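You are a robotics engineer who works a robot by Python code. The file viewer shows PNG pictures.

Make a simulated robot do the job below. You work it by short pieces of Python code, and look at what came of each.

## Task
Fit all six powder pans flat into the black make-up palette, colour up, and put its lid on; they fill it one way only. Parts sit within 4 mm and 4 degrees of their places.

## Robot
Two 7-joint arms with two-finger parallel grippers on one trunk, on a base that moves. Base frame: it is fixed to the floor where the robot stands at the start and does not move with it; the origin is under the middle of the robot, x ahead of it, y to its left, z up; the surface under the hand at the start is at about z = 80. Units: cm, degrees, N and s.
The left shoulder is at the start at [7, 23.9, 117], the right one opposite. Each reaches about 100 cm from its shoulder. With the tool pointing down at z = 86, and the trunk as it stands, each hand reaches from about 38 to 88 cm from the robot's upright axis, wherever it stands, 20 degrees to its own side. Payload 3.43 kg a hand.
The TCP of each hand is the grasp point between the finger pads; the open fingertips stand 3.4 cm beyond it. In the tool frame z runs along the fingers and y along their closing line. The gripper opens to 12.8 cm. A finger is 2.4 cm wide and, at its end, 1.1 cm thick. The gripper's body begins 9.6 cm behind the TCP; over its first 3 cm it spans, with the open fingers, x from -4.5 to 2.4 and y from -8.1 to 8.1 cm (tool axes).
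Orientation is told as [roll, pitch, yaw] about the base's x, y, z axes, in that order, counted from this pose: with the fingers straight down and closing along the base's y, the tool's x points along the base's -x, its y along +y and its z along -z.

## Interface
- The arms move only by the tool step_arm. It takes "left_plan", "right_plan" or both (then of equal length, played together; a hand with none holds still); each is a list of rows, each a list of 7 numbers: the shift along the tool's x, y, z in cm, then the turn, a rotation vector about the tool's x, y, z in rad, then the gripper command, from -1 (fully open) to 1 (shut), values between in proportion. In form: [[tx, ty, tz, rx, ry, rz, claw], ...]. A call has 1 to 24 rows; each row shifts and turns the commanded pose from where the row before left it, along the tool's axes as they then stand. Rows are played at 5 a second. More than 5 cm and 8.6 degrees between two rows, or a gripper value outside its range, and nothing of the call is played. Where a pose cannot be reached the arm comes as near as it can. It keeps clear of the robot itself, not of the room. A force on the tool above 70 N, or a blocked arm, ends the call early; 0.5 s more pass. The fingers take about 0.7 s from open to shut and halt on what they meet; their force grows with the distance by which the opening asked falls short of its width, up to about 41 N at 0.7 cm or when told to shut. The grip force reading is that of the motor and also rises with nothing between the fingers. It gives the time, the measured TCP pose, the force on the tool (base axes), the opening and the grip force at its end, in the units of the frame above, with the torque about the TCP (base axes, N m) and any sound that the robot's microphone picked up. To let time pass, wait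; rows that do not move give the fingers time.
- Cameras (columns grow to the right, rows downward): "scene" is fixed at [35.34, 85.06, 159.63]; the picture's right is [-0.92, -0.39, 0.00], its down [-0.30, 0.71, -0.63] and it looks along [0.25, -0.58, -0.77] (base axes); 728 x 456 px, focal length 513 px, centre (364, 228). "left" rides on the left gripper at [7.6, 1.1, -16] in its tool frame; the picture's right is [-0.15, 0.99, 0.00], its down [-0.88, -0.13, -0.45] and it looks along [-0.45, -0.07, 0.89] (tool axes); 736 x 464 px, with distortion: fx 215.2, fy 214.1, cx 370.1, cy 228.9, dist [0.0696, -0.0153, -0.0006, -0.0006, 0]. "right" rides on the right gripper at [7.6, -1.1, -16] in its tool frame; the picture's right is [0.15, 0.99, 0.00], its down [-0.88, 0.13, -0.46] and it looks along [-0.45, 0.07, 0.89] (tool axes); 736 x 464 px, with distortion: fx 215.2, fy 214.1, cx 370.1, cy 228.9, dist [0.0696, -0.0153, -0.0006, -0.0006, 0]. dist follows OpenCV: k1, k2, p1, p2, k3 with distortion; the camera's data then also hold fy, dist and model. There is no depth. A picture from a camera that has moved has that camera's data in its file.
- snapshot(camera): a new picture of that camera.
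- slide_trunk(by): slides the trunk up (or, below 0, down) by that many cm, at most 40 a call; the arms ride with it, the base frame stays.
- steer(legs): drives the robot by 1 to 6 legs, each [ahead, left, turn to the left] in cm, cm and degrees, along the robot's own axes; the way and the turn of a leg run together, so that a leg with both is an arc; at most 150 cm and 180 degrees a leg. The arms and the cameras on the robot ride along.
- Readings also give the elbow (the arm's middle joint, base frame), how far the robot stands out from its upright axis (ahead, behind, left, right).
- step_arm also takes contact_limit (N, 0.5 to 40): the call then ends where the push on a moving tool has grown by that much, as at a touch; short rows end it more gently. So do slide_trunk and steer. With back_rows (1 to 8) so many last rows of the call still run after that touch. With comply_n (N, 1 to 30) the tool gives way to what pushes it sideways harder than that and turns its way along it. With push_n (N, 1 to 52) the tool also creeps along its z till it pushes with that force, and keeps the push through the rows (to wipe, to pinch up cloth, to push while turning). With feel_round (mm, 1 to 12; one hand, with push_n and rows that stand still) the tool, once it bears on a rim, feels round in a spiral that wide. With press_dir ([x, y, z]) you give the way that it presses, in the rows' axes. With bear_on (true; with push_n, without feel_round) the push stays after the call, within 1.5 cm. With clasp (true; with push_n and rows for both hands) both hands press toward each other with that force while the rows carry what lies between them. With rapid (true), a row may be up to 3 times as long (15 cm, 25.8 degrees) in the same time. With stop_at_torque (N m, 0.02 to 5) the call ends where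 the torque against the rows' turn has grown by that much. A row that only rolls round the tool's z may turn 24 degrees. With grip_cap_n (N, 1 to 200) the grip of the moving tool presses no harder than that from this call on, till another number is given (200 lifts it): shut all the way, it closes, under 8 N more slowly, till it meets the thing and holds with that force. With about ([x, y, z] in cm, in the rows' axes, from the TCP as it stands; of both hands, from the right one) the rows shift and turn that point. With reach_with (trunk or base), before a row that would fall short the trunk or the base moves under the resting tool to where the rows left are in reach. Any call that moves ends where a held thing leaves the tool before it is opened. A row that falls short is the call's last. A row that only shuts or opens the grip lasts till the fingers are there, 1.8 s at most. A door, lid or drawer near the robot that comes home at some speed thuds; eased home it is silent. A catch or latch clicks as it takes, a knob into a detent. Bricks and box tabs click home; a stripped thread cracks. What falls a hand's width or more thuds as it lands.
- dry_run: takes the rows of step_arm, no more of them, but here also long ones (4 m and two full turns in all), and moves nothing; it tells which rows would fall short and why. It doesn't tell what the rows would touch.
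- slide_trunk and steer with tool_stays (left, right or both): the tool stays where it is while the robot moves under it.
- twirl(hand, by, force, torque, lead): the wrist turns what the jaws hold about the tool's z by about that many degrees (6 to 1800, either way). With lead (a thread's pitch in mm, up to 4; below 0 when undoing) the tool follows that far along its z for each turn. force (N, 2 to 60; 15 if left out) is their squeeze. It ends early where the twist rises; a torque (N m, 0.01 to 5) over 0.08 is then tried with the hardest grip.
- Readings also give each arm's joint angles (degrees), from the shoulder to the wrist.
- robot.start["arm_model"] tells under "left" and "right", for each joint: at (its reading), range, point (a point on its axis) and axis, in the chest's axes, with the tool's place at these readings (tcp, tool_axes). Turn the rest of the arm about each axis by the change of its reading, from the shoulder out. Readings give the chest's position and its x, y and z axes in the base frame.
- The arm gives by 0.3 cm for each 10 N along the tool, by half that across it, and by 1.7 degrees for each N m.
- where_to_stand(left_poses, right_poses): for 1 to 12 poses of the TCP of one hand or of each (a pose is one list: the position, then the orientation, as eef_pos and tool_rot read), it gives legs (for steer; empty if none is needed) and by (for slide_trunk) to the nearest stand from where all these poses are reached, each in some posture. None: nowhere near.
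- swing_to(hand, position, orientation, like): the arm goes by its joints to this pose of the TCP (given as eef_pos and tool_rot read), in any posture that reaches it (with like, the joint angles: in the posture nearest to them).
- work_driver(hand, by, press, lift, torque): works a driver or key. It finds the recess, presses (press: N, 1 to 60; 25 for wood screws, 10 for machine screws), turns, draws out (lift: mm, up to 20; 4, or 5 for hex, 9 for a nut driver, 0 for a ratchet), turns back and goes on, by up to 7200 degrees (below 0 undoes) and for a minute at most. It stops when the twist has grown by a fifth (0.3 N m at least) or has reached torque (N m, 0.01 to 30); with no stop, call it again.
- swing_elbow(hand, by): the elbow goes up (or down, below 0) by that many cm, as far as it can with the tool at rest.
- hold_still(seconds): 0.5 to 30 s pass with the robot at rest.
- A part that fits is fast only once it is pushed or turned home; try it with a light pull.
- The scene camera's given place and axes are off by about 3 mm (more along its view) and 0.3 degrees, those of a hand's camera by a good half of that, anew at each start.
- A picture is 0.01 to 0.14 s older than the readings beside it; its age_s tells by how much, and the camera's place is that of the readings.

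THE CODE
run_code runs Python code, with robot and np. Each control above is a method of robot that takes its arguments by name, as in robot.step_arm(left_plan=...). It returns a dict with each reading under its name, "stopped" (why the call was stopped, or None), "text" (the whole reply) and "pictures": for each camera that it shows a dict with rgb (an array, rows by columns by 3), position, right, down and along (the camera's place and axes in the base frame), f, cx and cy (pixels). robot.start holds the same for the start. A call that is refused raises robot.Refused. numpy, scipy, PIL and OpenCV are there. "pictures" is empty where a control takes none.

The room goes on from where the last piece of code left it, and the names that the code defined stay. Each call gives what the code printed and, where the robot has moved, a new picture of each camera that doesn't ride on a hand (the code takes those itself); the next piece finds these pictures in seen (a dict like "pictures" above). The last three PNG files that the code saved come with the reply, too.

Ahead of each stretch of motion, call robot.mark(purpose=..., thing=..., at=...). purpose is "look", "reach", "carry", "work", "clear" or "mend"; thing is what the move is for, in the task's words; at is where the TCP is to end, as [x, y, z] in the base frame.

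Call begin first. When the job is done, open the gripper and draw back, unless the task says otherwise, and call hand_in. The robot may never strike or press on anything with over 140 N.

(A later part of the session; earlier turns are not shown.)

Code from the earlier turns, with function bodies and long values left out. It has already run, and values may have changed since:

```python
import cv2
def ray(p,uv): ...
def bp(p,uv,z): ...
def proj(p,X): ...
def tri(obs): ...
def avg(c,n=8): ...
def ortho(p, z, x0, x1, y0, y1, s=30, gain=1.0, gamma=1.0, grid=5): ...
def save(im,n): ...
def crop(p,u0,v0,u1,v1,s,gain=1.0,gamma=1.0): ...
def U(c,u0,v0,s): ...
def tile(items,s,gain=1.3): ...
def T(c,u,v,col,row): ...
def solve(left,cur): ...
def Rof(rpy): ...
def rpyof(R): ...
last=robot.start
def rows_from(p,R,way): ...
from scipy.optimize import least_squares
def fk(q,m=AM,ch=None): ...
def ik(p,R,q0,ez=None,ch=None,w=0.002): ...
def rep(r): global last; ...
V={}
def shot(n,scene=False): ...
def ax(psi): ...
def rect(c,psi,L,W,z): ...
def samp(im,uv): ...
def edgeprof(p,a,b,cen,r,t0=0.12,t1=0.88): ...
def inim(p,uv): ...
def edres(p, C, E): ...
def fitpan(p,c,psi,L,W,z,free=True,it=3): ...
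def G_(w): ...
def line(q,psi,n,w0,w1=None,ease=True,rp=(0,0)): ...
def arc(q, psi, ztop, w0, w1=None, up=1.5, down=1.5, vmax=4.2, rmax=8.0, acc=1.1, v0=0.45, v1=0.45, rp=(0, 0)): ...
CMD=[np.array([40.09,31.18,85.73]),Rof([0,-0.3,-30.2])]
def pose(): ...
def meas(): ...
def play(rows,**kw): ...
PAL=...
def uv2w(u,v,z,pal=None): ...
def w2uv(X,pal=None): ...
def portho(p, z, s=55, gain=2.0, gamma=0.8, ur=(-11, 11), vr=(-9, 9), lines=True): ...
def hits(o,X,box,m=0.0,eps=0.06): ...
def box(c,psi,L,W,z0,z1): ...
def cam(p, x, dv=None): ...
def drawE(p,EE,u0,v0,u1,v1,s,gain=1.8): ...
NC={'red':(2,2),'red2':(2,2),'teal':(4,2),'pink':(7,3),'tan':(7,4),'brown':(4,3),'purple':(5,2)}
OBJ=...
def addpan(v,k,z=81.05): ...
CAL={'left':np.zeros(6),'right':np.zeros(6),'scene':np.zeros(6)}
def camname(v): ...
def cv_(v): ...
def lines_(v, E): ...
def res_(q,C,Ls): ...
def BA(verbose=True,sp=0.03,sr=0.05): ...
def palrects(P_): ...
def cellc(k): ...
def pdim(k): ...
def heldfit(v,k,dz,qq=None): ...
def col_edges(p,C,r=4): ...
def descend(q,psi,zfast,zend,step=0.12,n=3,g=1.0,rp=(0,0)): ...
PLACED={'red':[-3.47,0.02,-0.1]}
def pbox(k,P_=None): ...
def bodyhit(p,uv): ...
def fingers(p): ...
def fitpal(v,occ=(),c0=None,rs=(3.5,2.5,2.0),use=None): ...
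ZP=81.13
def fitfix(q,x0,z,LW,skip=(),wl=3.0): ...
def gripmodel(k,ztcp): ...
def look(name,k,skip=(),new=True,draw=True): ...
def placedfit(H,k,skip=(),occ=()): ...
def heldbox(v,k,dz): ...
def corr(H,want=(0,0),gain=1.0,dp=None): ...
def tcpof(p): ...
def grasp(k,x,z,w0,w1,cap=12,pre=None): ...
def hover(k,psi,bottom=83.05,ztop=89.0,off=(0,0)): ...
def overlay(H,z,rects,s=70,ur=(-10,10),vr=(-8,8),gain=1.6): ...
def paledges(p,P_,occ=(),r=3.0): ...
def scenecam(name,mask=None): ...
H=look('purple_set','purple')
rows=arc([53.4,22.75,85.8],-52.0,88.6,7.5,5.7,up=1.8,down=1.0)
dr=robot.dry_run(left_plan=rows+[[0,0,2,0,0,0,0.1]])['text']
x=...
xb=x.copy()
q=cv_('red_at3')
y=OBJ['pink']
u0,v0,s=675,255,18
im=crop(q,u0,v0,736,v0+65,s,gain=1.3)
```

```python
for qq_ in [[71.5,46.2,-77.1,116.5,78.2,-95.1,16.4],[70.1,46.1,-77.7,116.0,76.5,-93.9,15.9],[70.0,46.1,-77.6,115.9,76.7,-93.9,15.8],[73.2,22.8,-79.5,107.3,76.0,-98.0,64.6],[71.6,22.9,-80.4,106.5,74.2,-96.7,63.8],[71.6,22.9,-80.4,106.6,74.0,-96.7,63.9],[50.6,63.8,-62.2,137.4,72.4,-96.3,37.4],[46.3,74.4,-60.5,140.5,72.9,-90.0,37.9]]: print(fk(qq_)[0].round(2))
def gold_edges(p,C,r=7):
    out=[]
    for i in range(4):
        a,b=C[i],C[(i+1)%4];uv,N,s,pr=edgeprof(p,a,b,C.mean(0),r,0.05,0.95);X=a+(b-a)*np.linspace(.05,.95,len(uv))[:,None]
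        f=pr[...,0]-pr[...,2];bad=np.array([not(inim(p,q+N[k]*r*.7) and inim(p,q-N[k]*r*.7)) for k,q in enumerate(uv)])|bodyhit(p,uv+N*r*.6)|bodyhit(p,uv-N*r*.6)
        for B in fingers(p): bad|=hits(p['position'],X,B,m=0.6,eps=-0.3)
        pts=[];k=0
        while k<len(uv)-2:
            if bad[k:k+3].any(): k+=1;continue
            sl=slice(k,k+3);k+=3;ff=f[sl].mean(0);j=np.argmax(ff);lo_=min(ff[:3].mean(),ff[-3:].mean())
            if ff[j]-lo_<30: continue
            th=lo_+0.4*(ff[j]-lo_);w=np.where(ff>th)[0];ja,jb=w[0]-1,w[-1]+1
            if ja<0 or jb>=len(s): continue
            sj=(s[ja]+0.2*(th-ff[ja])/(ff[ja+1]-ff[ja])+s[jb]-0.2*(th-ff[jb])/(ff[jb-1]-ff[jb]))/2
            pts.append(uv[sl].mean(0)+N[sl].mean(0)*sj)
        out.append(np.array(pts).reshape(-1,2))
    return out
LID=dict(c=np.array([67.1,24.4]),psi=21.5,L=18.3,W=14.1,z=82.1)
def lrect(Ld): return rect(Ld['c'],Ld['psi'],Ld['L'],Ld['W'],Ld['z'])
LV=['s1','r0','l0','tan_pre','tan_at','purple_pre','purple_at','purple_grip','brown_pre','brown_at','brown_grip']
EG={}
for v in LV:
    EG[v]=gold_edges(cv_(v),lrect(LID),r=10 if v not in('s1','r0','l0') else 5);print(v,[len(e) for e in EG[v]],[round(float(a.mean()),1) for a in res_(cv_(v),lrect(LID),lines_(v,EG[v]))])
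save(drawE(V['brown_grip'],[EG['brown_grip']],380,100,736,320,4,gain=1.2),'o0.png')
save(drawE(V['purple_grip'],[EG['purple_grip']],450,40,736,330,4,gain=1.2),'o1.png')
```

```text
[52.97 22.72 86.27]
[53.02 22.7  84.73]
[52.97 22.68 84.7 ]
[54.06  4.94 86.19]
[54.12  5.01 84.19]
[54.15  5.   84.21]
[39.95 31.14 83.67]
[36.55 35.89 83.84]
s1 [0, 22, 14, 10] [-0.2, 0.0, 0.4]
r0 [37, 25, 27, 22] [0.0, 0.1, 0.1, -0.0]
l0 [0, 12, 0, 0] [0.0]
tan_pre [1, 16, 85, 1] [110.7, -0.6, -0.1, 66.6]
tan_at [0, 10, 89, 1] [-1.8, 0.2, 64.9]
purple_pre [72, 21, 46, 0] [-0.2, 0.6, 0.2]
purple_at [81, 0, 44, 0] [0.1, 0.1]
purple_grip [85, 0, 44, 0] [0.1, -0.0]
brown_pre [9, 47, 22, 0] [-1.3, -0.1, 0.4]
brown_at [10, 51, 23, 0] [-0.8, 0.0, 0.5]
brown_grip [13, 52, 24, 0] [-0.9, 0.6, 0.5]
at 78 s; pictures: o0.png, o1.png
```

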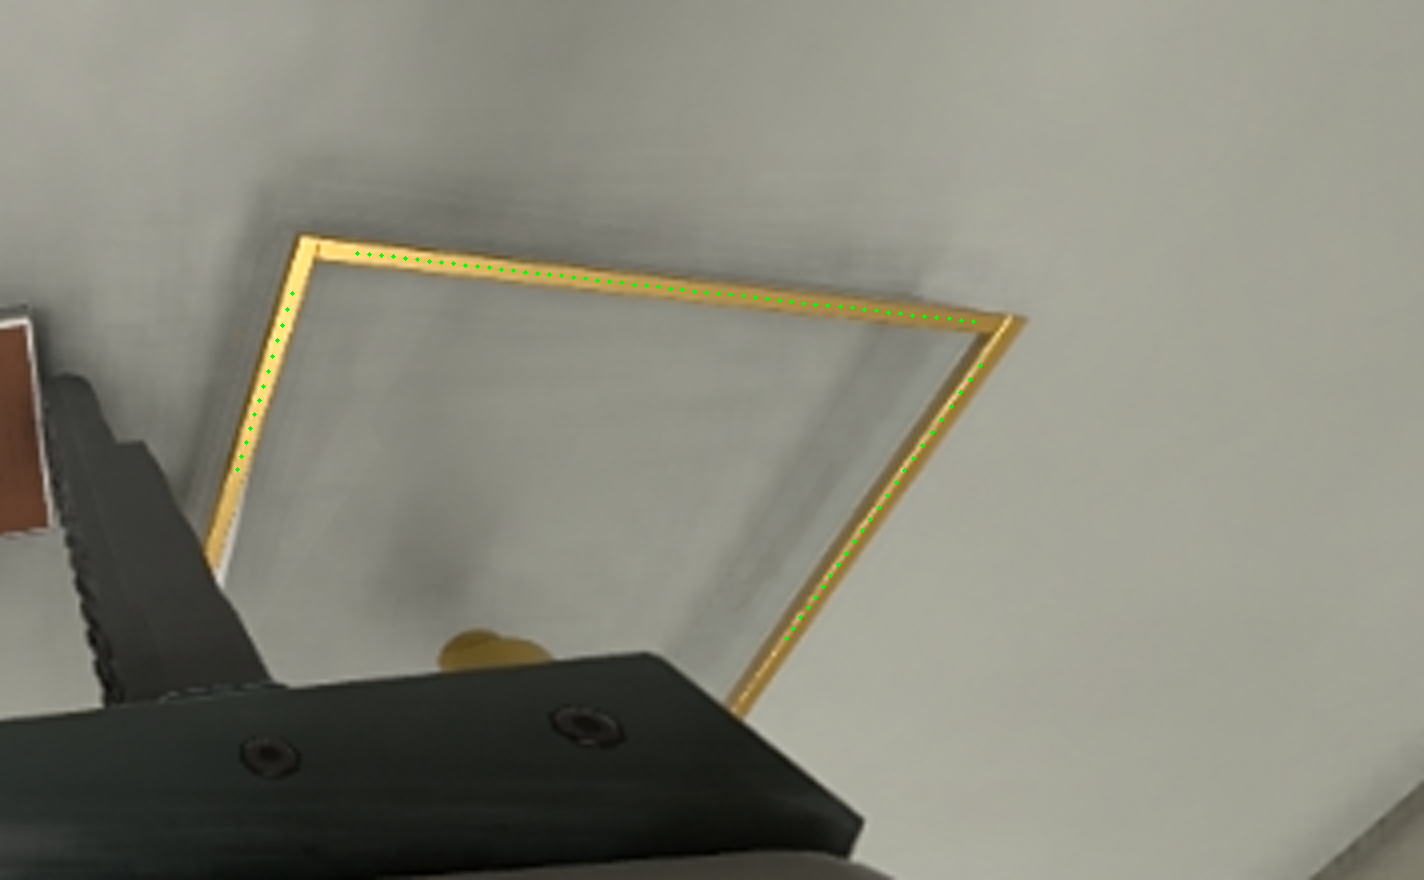

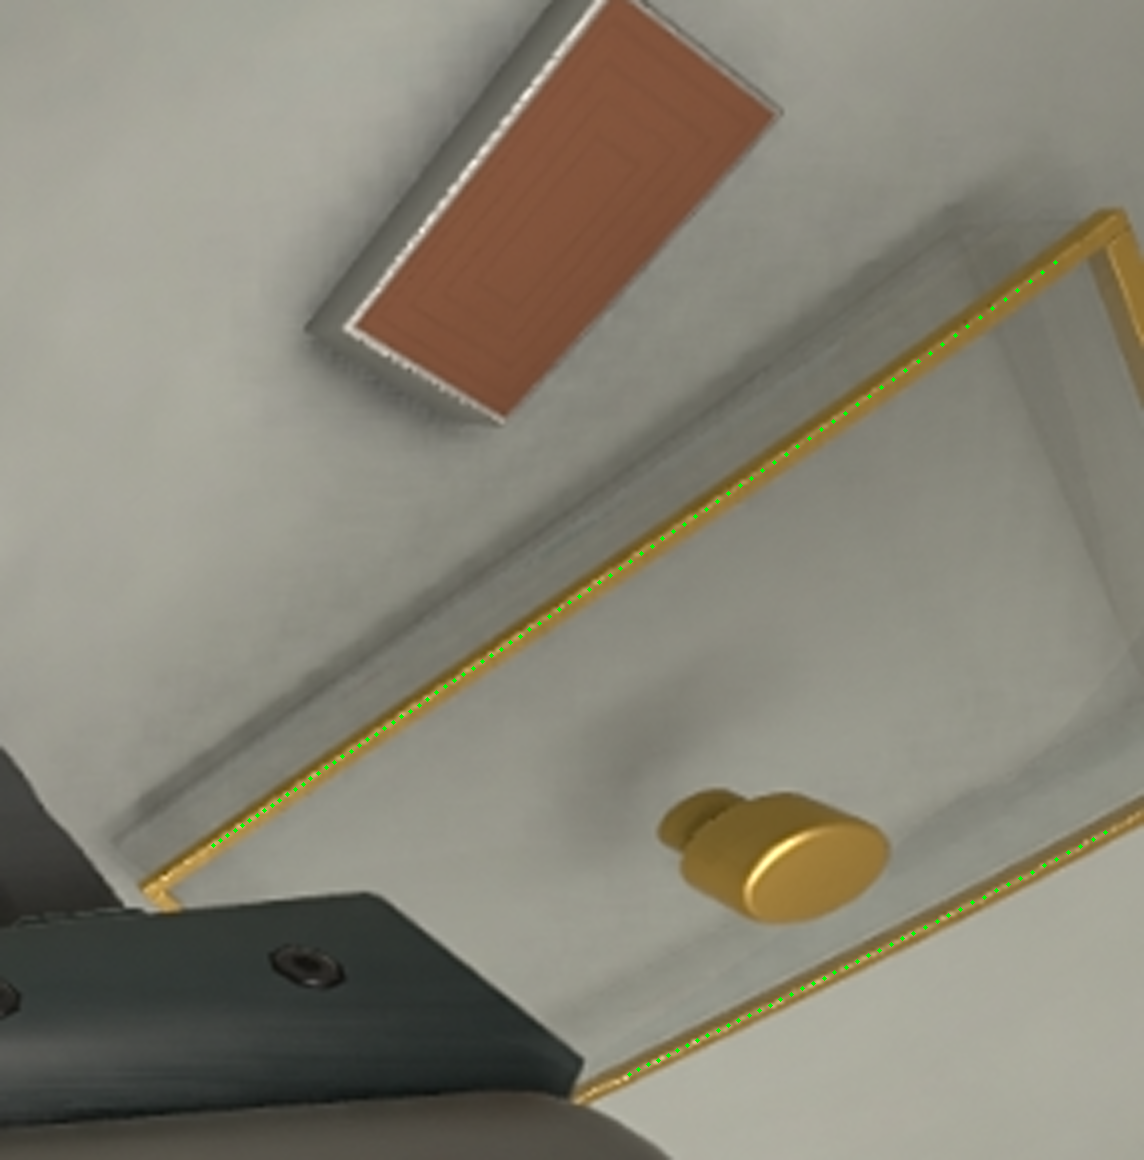

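```python
for v in ['tan_pre','tan_at']: EG[v][0]=EG[v][0][:0];EG[v][3]=EG[v][3][:0]
EB={}
for v in ['purple_pre','purple_at','purple_grip','brown_pre','brown_at','r0','s1']: EB[v]=fitpan(cv_(v),[53.3,22.7],38,5.19,3.78,ZP)[1]
EPu={v:fitpan(cv_(v),[54.5,4.9],-17.5,6.7,2.5,ZP)[1] for v in ['purple_pre','purple_at']}
ETa={v:fitpan(cv_(v),[80.8,38.5],38.3,9.43,5.24,ZP)[1] for v in ['tan_pre','tan_at']}
lv=[v for v in LV if 'tcp' in V[v] and v!='l0'];LG={v:lines_(v,EG[v]) for v in LV};LB={v:lines_(v,EB[v]) for v in EB};LPu={v:lines_(v,EPu[v]) for v in EPu};LT={v:lines_(v,ETa[v]) for v in ETa}
def f(x):
    Ld=dict(c=x[:2],psi=x[2],L=x[3],W=x[4],z=x[5]);dv=dict(zip(lv,x[21:].reshape(-1,6)));r=[]
    for v in LV:
        q=cam(V[v],CAL[camname(v)],dv.get(v));w=1 if v in lv else 0.5
        r+=[a/0.25*w for a in res_(q,lrect(Ld),LG[v])]
        if v in LB: r+=[a/0.2*w for a in res_(q,rect(x[6:8],x[8],x[9],x[10],ZP),LB[v])]
        if v in LPu: r+=[a/0.2 for a in res_(q,rect(x[11:13],x[13],x[14],x[15],ZP),LPu[v])]
        if v in LT: r+=[a/0.2 for a in res_(q,rect(x[16:18],x[18],x[19],x[20],ZP),LT[v])]
    r+=[d/([.08]*3+[.08]*3) for d in dv.values()]+[[(x[3]-x[4]-4.2)/.03]]
    return np.concatenate(r)
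s=least_squares(f,np.r_[67.1,24.4,21.5,18.3,14.1,82.1,53.3,22.7,38,5.19,3.78,54.5,4.9,-17.5,6.7,2.5,80.8,38.5,38.3,9.43,5.24,np.zeros(6*len(lv))],loss='soft_l1',x_scale=0.1,max_nfev=30)
print(s.x[:21].round(2));LID.update(c=s.x[:2],psi=s.x[2],L=s.x[3],W=s.x[4],z=s.x[5])
for v,d in zip(lv,s.x[21:].reshape(-1,6)): print(v,d.round(2),'z',(tcpof(V[v])[0][2]+d[2]).round(2),V[v]['tcp'][2])
```

```text
[ 67.15  24.43  22.34  18.28  14.08  82.    53.37  22.77  37.97   5.19   3.78  54.47   4.98 -17.55   6.71   2.52  80.85  38.48  38.31   9.43   5.24]
tan_pre [ 0.05 -0.04  0.05 -0.01 -0.   -0.03] z 85.72 85.84
tan_at [ 0.12 -0.06 -0.17  0.    0.    0.05] z 83.96 83.92
purple_pre [ 0.04  0.12 -0.01  0.03  0.03 -0.05] z 85.93 85.97
purple_at [-0.14  0.    0.01  0.01 -0.02  0.  ] z 83.98 83.92
purple_grip [-0.15  0.13 -0.02 -0.01  0.01  0.01] z 83.86 83.9
brown_pre [ 0.17  0.02 -0.12 -0.04  0.02 -0.01] z 85.81 85.85
brown_at [ 0.05  0.    0.01 -0.01 -0.01  0.07] z 84.25 84.47
brown_grip [-0.01  0.21 -0.   -0.    0.    0.02] z 84.23 84.45
at 78 s; pictures: none, as the robot has not moved
```

```python
rows,ok=hover('brown',-59.2,bottom=83.1,off=(-0.1,0.1),ztop=88.8)
if ok:
    play(rows);H=look('brown_hov','brown');print(last['left_elbow'],CMD[0],tcpof(V['brown_hov'])[0])
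    for k in ['red','pink','teal','tan','purple']: PLACED[k]=placedfit(H,k,skip=(2,) if k in('red','purple') else ())
    RS=palrects(H['P']);x=H['x'];hb=H['zb']
    save(overlay(H,82.79,[(RS['rt'],(0,255,255)),(RS['gt'],(0,0,255)),(rect(x[:2],x[2],4.08,5.48,hb+1.08),(255,0,0)),(rect(x[:2],x[2],4.08,5.48,hb),(255,255,0))]),'o1.png')
```

```text
11 every row is in reach
t 81.0 pos [57.05, 47.26, 87.31] rot [-0.2, 0.0, -58.9] F [-1.5, -0.1, -0.3] T [0.01, 0.0, 0.01] w 4.07 gf 8.2 q [70.6, 66.3, -72.7, 99.2, 82.2, -90.6, -27.1] stop None
  > left joints allow a turn about the tool's z of: [140.0, -200.0]
  err [-0.14  0.15 -0.04] [-0.2   0.    0.09]
brown_hov pal [51.56 49.49 30.79 -0.01 -0.03 -0.11] {'bt': [(0, 71, -0.04), (1, 61, 0.03), (2, 56, -0.04), (3, 5, 0.16)]}
held brown [ 57.12  47.15 -58.91   3.76   5.21] [31, 38, 28, 38] 0.14 | off [0.039 0.081] dpsi 0.30 | from grip: off [0.03 0.08] dpsi 0.30 | bottom 83.01
[26.28, 61.86, 111.24] [57.19259494 47.10631029 87.35221985] [57.13896522 47.24067725 87.26449347]
placed red off [ 0.019 -0.01 ] dpsi -0.52 [2.4 2.4] [18, 18, 0, 8] 0.15
placed pink off [-0.01  -0.068] dpsi 0.01 [9.45 3.84] [86, 35, 85, 28] 0.07
placed teal off [-0.049 -0.076] dpsi 0.07 [2.41 5.24] [31, 53, 31, 49] 0.06
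placed tan off [ 0.055 -0.094] dpsi -0.09 [9.39 5.22] [70, 54, 101, 41] 0.1
placed purple off [ 0.025 -0.078] dpsi 0.64 [2.51 6.64] [16, 39, 0, 17] 0.21
at 81 s; pictures: scene, o0.png, o1.png
```

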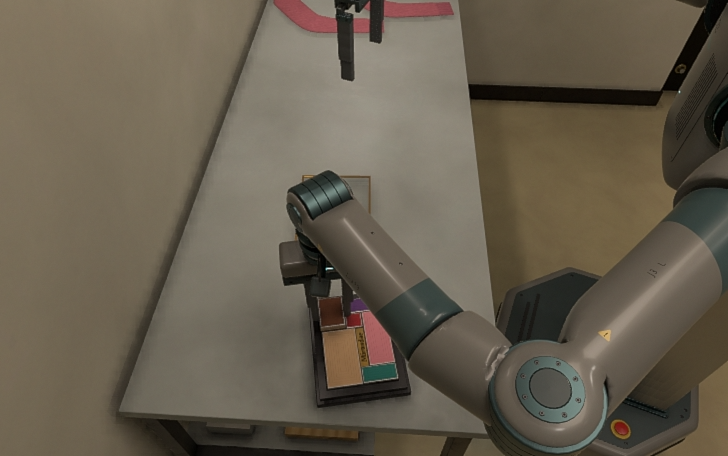

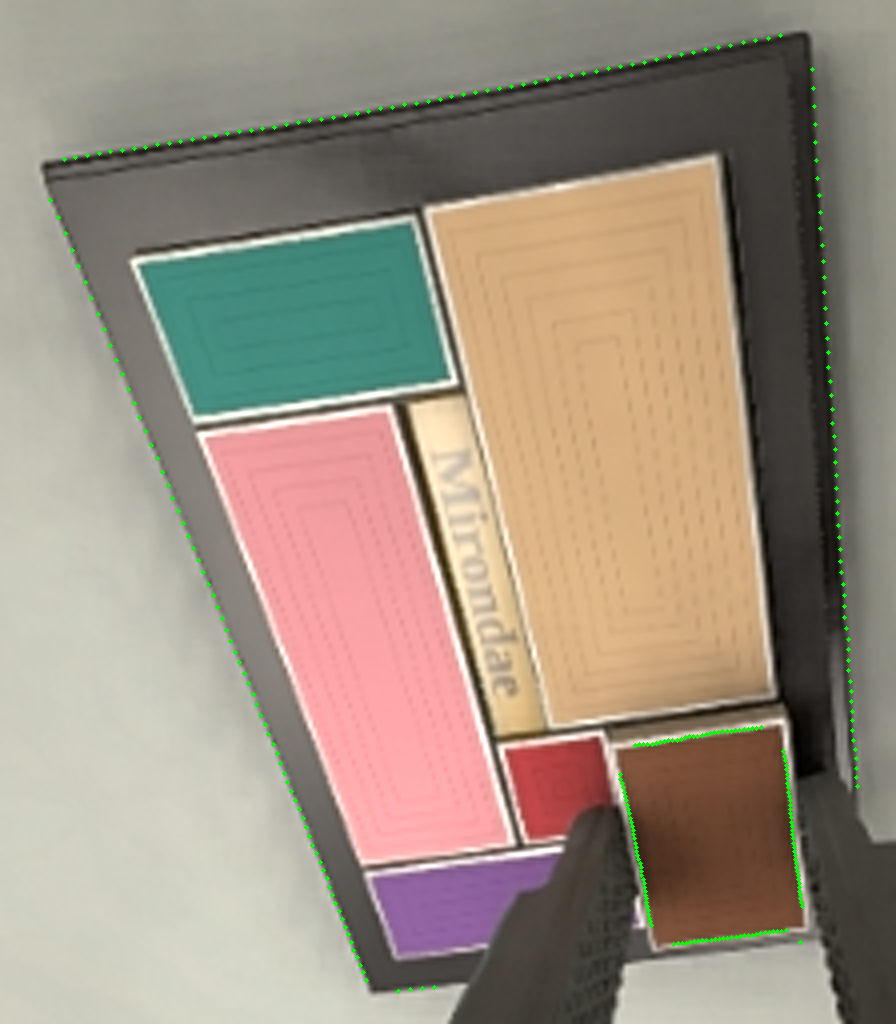

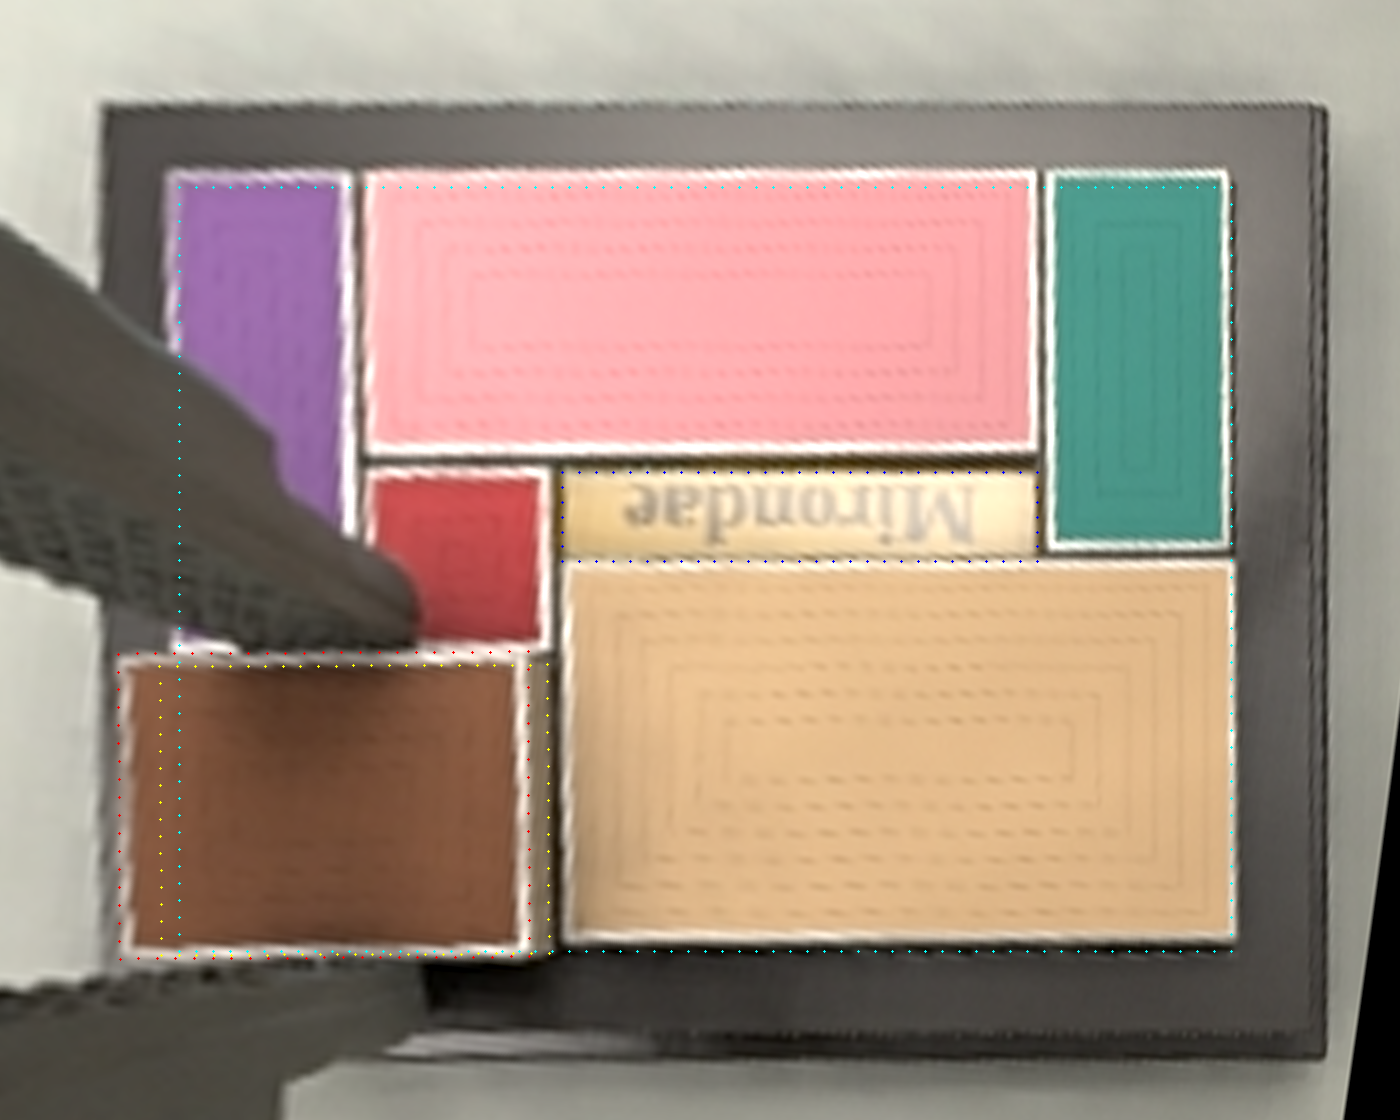

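```python
PLACED.update(red=[-3.5,.045,-.3],pink=[-.02,-3.5,0],teal=[6.24,-2.8,0],tan=[2.85,2.78,0],purple=[-6.3,-2.1,0])
q,psi=corr(H,(0.02,-0.02))
play(descend(q,psi,CMD[0][2]-0.15,CMD[0][2]-0.6,step=0.15,n=1),contact_limit=2.0)
H=look('brown_low','brown');print(CMD[0],tcpof(V['brown_low'])[0])
for k in ['red','pink','teal','tan']: placedfit(H,k,skip=(2,) if k in('red','purple') else ())
RS=palrects(H['P']);x=H['x'];hb=H['zb']
save(overlay(H,82.79,[(RS['rt'],(0,255,255)),(RS['gt'],(0,0,255)),(rect(x[:2],x[2],4.08,5.48,hb+1.08),(255,0,0)),(rect(x[:2],x[2],4.08,5.48,hb),(255,255,0))]),'o1.png')
```

```text
t 82.4 pos [57.19, 47.17, 86.85] rot [-0.1, 0.0, -59.3] F [-0.1, 0.2, -0.4] T [0.03, 0.01, 0.03] w 4.07 gf 8.6 q [71.2, 66.2, -74.5, 99.0, 82.3, -89.3, -27.5] stop None
  > left joints allow a turn about the tool's z of: [140.0, -200.0]
  err [0.07 0.13 0.1 ] [-0.1  0.  -0. ]
brown_low pal [51.62 49.52 30.34  0.18  0.04 -1.33] {'ut': [(3, 20, 0.15)], 'bt': [(0, 72, -0.07), (1, 25, 0.1), (2, 56, -0.08)]}
held brown [ 57.08  47.21 -59.65   3.75   5.22] [31, 38, 28, 38] 0.12 | off [0.146 0.045] dpsi 0.01 | from grip: off [0.147 0.041] dpsi 0.18 | bottom 82.67
[57.11580762 47.03788734 86.75221985] [57.01724193 47.31220329 86.74294354]
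placed red off [ 0.125 -0.068] dpsi -0.36 [2.43 2.4 ] [18, 19, 0, 9] 0.14
placed pink off [ 0.105 -0.122] dpsi 0.14 [9.5  3.82] [89, 37, 88, 28] 0.07
placed teal off [ 0.093 -0.147] dpsi 0.51 [2.4 5.2] [32, 54, 32, 50] 0.07
placed tan off [ 0.217 -0.149] dpsi 0.29 [9.47 5.25] [49, 56, 105, 42] 0.1
at 82 s; pictures: scene, o0.png, o1.png
```

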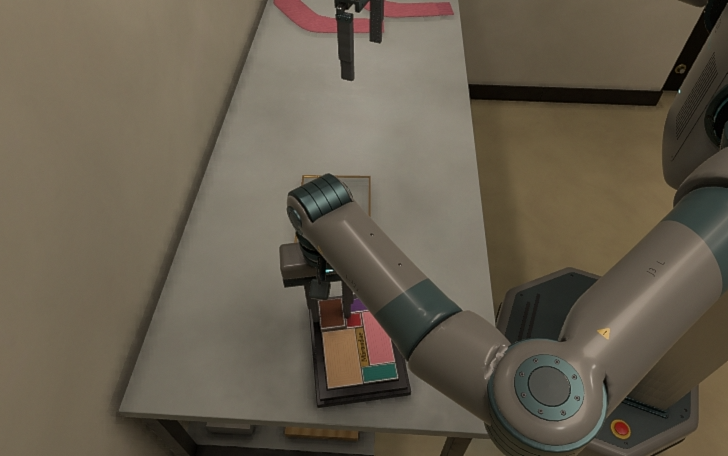

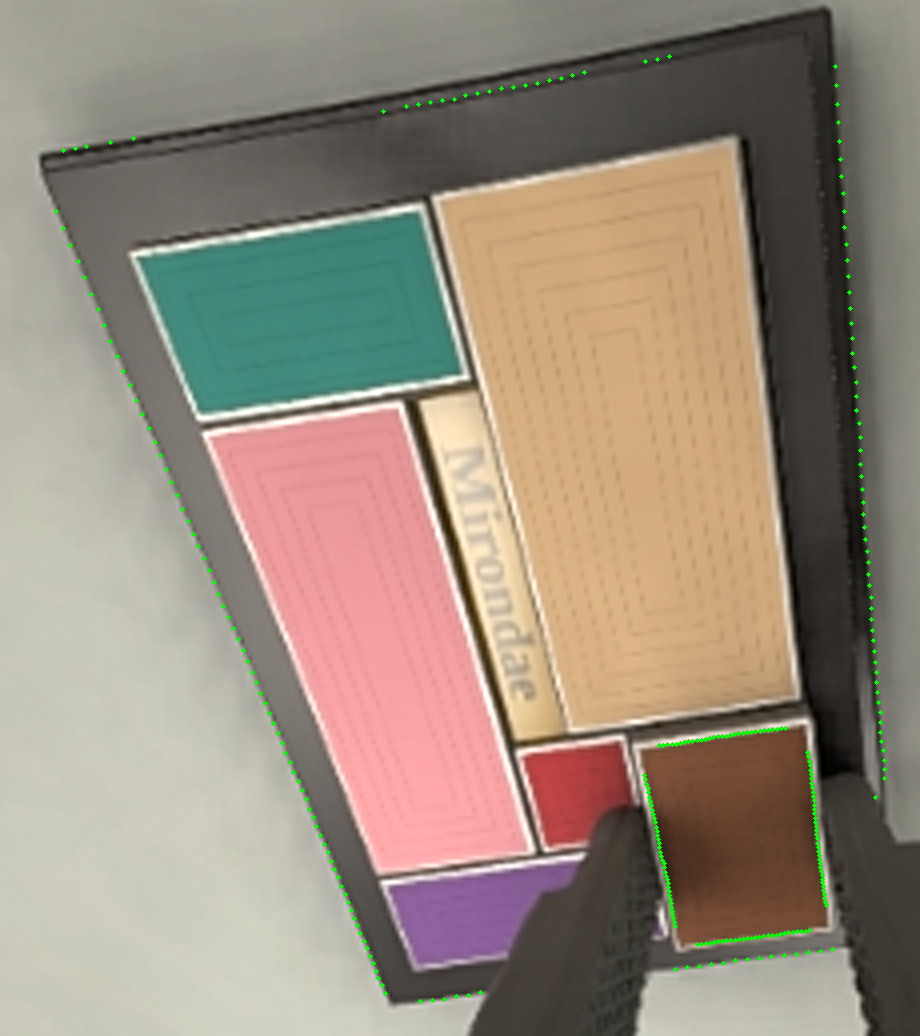

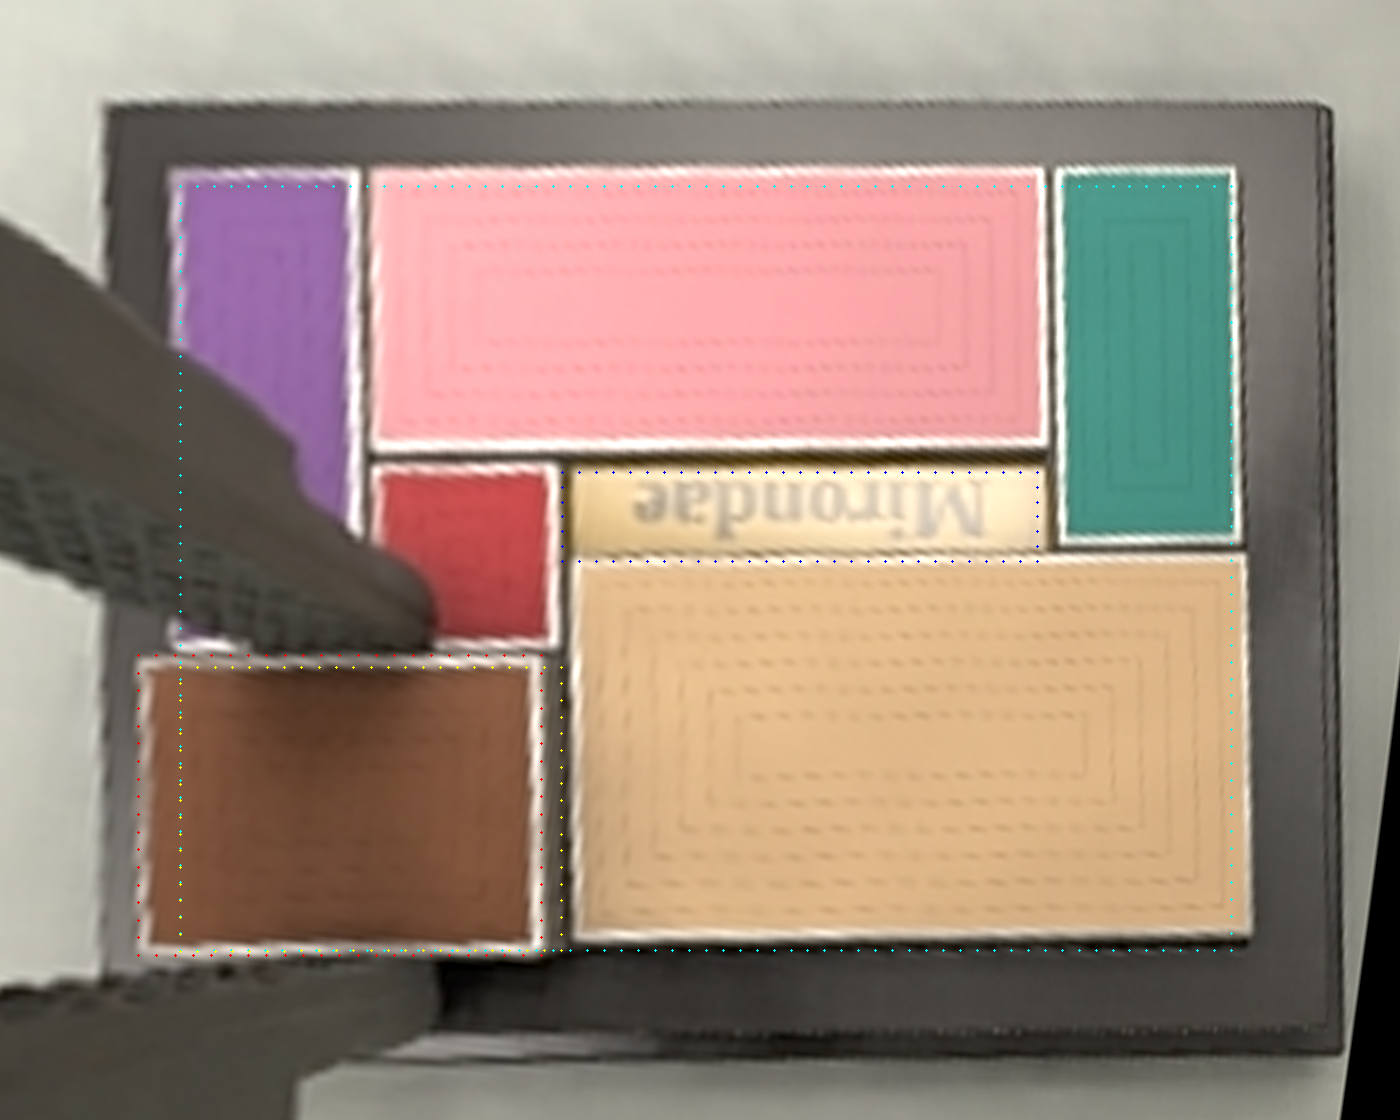

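```python
PDIM={'pink':(9.45,3.83),'teal':(2.42,5.23),'tan':(9.46,5.24),'red':(2.4,2.4),'purple':(2.52,6.68),'brown':(5.2,3.77)}
def fitbypans(v,use,c0=None):
    q=cv_(v);x=np.r_[PAL['c'] if c0 is None else c0,PAL['psi'],0,0,0]
    def mk(x): return dict(PAL,c=x[:2],psi=x[2]),cam(q,np.zeros(6),np.r_[0,0,x[3],x[4],x[5],0])
    pr=lambda P_,k: rect(uv2w(*PLACED[k][:2],0,P_),P_['psi']+PLACED[k][2],*PDIM[k],P_['zf']+1.1)
    for r in (5,3,2.5):
        P_,qq=mk(x);Ls={}
        for k,sk in use.items():
            E=col_edges(qq,pr(P_,k),r)
            for i in sk:E[i]=E[i][:0]
            Ls[k]=lines_(v,E)
        def f(x):
            P_,qq=mk(x);return np.concatenate([a/0.25 for k in Ls for a in res_(qq,pr(P_,k),Ls[k])]+[x[3:]/[.08,.12,.12]])
        x=least_squares(f,x,loss='soft_l1',x_scale=0.1).x
    P_,qq=mk(x);print(v,'by pans',x.round(2),{k:[round(float(a.mean()),2) for a in res_(qq,pr(P_,k),Ls[k])] for k in Ls})
    return P_,qq,{}
fitpal0=fitpal
fitpal=lambda v,occ=(),**kw: fitbypans(v,{'pink':(),'teal':(),'tan':(),'red':(2,3)})
H=look('brown_hov','brown',new=False,draw=False)
H=look('brown_low','brown',new=False,draw=False)
RS=palrects(H['P']);x=H['x'];hb=H['zb']
save(overlay(H,82.79,[(RS['rt'],(0,255,255)),(RS['bt'],(0,255,255)),(RS['gt'],(0,0,255)),(rect(x[:2],x[2],4.08,5.48,hb+1.08),(255,0,0)),(rect(x[:2],x[2],4.08,5.48,hb),(255,255,0))]),'o1.png')
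s=avg('scene');save(crop(s,300,280,380,350,14,gain=2),'o2.png')
```

```text
brown_hov by pans [51.51 49.47 30.81  0.06  0.13 -0.38] {'pink': [-0.01, -0.02, -0.0, -0.04], 'teal': [-0.04, -0.02, 0.01, 0.04], 'tan': [0.01, 0.08, 0.0, 0.05], 'red': [0.06, 0.01]}
held brown [ 57.14  47.15 -58.94   3.75   5.21] [31, 38, 28, 38] 0.13 | off [0.028 0.151] dpsi 0.25 | from grip: off [0.018 0.149] dpsi 0.27 | bottom 83.08
brown_low by pans [51.36 49.61 30.71 -0.01  0.13 -0.31] {'pink': [-0.01, -0.02, -0.01, -0.05], 'teal': [-0.03, -0.01, 0.04, 0.04], 'tan': [0.02, 0.07, -0.0, 0.03], 'red': [0.04, -0.01]}
held brown [ 57.02  47.21 -59.53   3.76   5.2 ] [31, 38, 28, 38] 0.11 | off [-0.05   0.136] dpsi -0.24 | from grip: off [-0.053  0.134] dpsi -0.19 | bottom 82.48
at 82 s; pictures: o1.png, o2.png
```

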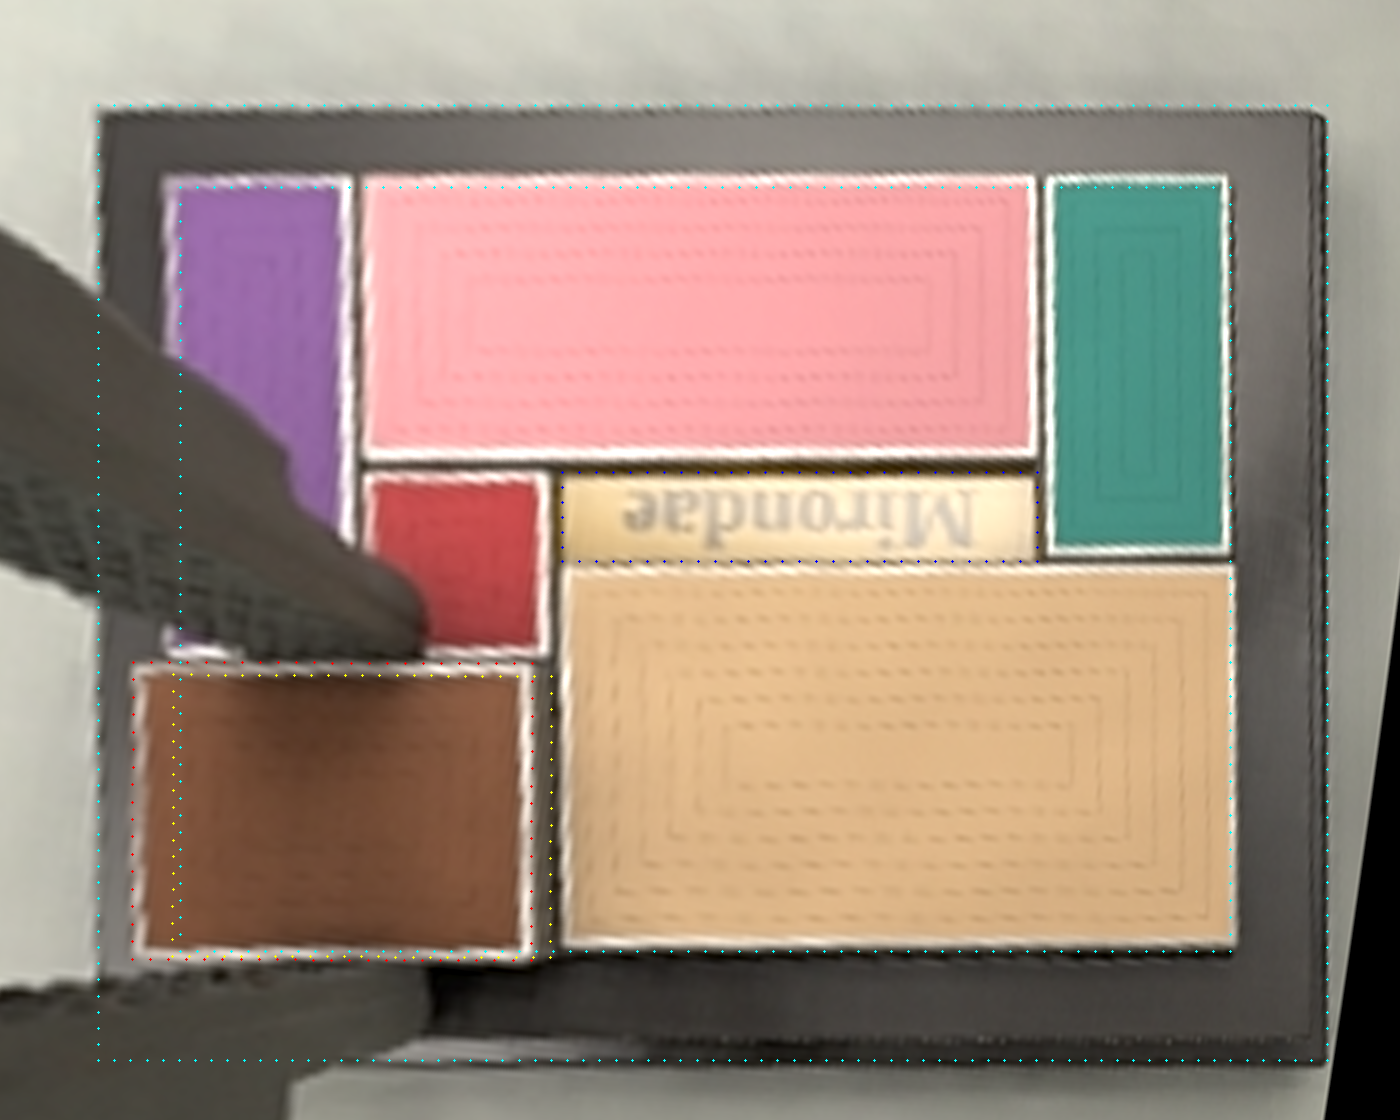

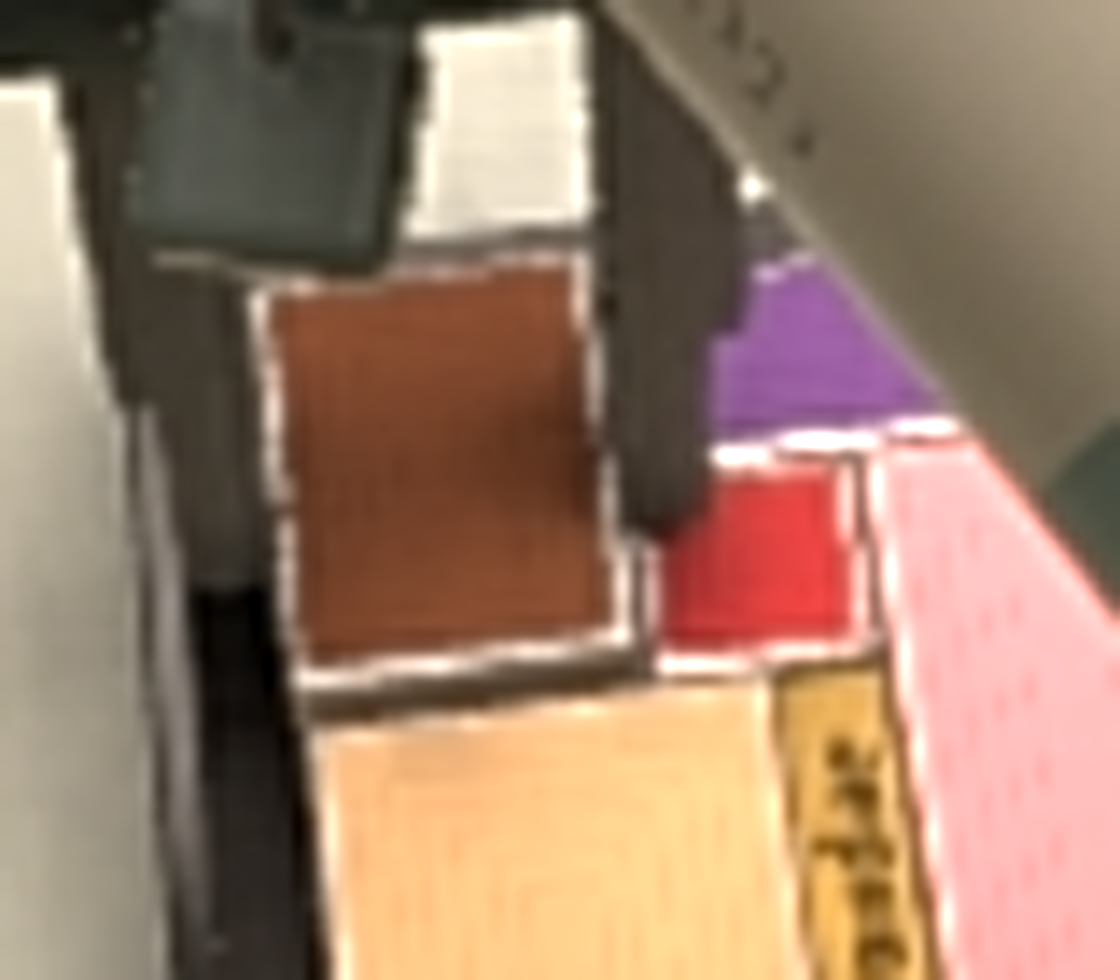

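```python
q,psi=corr(H,(0.06,-0.04),dp=-0.15);p0,R_=pose();Q=Rof([0,0,psi])
way=[(np.array([q[0],q[1],z]),Q,1.0) for z in [p0[2],p0[2]-0.04,p0[2]-0.14,p0[2]-0.26,p0[2]-0.38,p0[2]-0.46]]
play(rows_from(p0,R_,way),contact_limit=2.0)
H=look('brown_set','brown',draw=False);print(CMD[0],tcpof(V['brown_set'])[0])
RS=palrects(H['P']);x=H['x'];hb=H['zb']
save(overlay(H,82.79,[(RS['rt'],(0,255,255)),(RS['gt'],(0,0,255)),(rect(x[:2],x[2],4.08,5.48,hb+1.08),(255,0,0)),(rect(x[:2],x[2],4.08,5.48,hb),(255,255,0))]),'o1.png')
s=avg('scene');save(crop(s,300,280,380,350,14,gain=2),'o2.png')
```

```text
t 83.8 pos [56.79, 47.08, 86.42] rot [-0.1, 0.0, -59.2] F [-1.0, 0.2, -0.1] T [0.01, 0.02, -0.01] w 4.07 gf 8.2 q [70.8, 66.5, -74.6, 99.3, 82.1, -88.9, -27.4] stop None
  > left joints allow a turn about the tool's z of: [140.0, -200.0]
  err [-0.12  0.04  0.13] [-0.1   0.   -0.05]
brown_set by pans [51.4  49.39 30.57 -0.04  0.19 -0.07] {'pink': [0.02, 0.0, -0.04, -0.06], 'teal': [-0.04, -0.0, 0.03, 0.03], 'tan': [0.03, 0.05, -0.02, 0.05], 'red': [-0.23, -0.04]}
held brown [ 56.84  47.01 -59.43   3.76   5.2 ] [31, 38, 28, 38] 0.12 | off [ 0.084 -0.023] dpsi 0.00 | from grip: off [ 0.08  -0.027] dpsi -0.05 | bottom 82.12
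[56.9084342  47.04313398 86.29221985] [56.85067203 47.10989928 86.41152013]
at 84 s; pictures: scene, o1.png, o2.png
```

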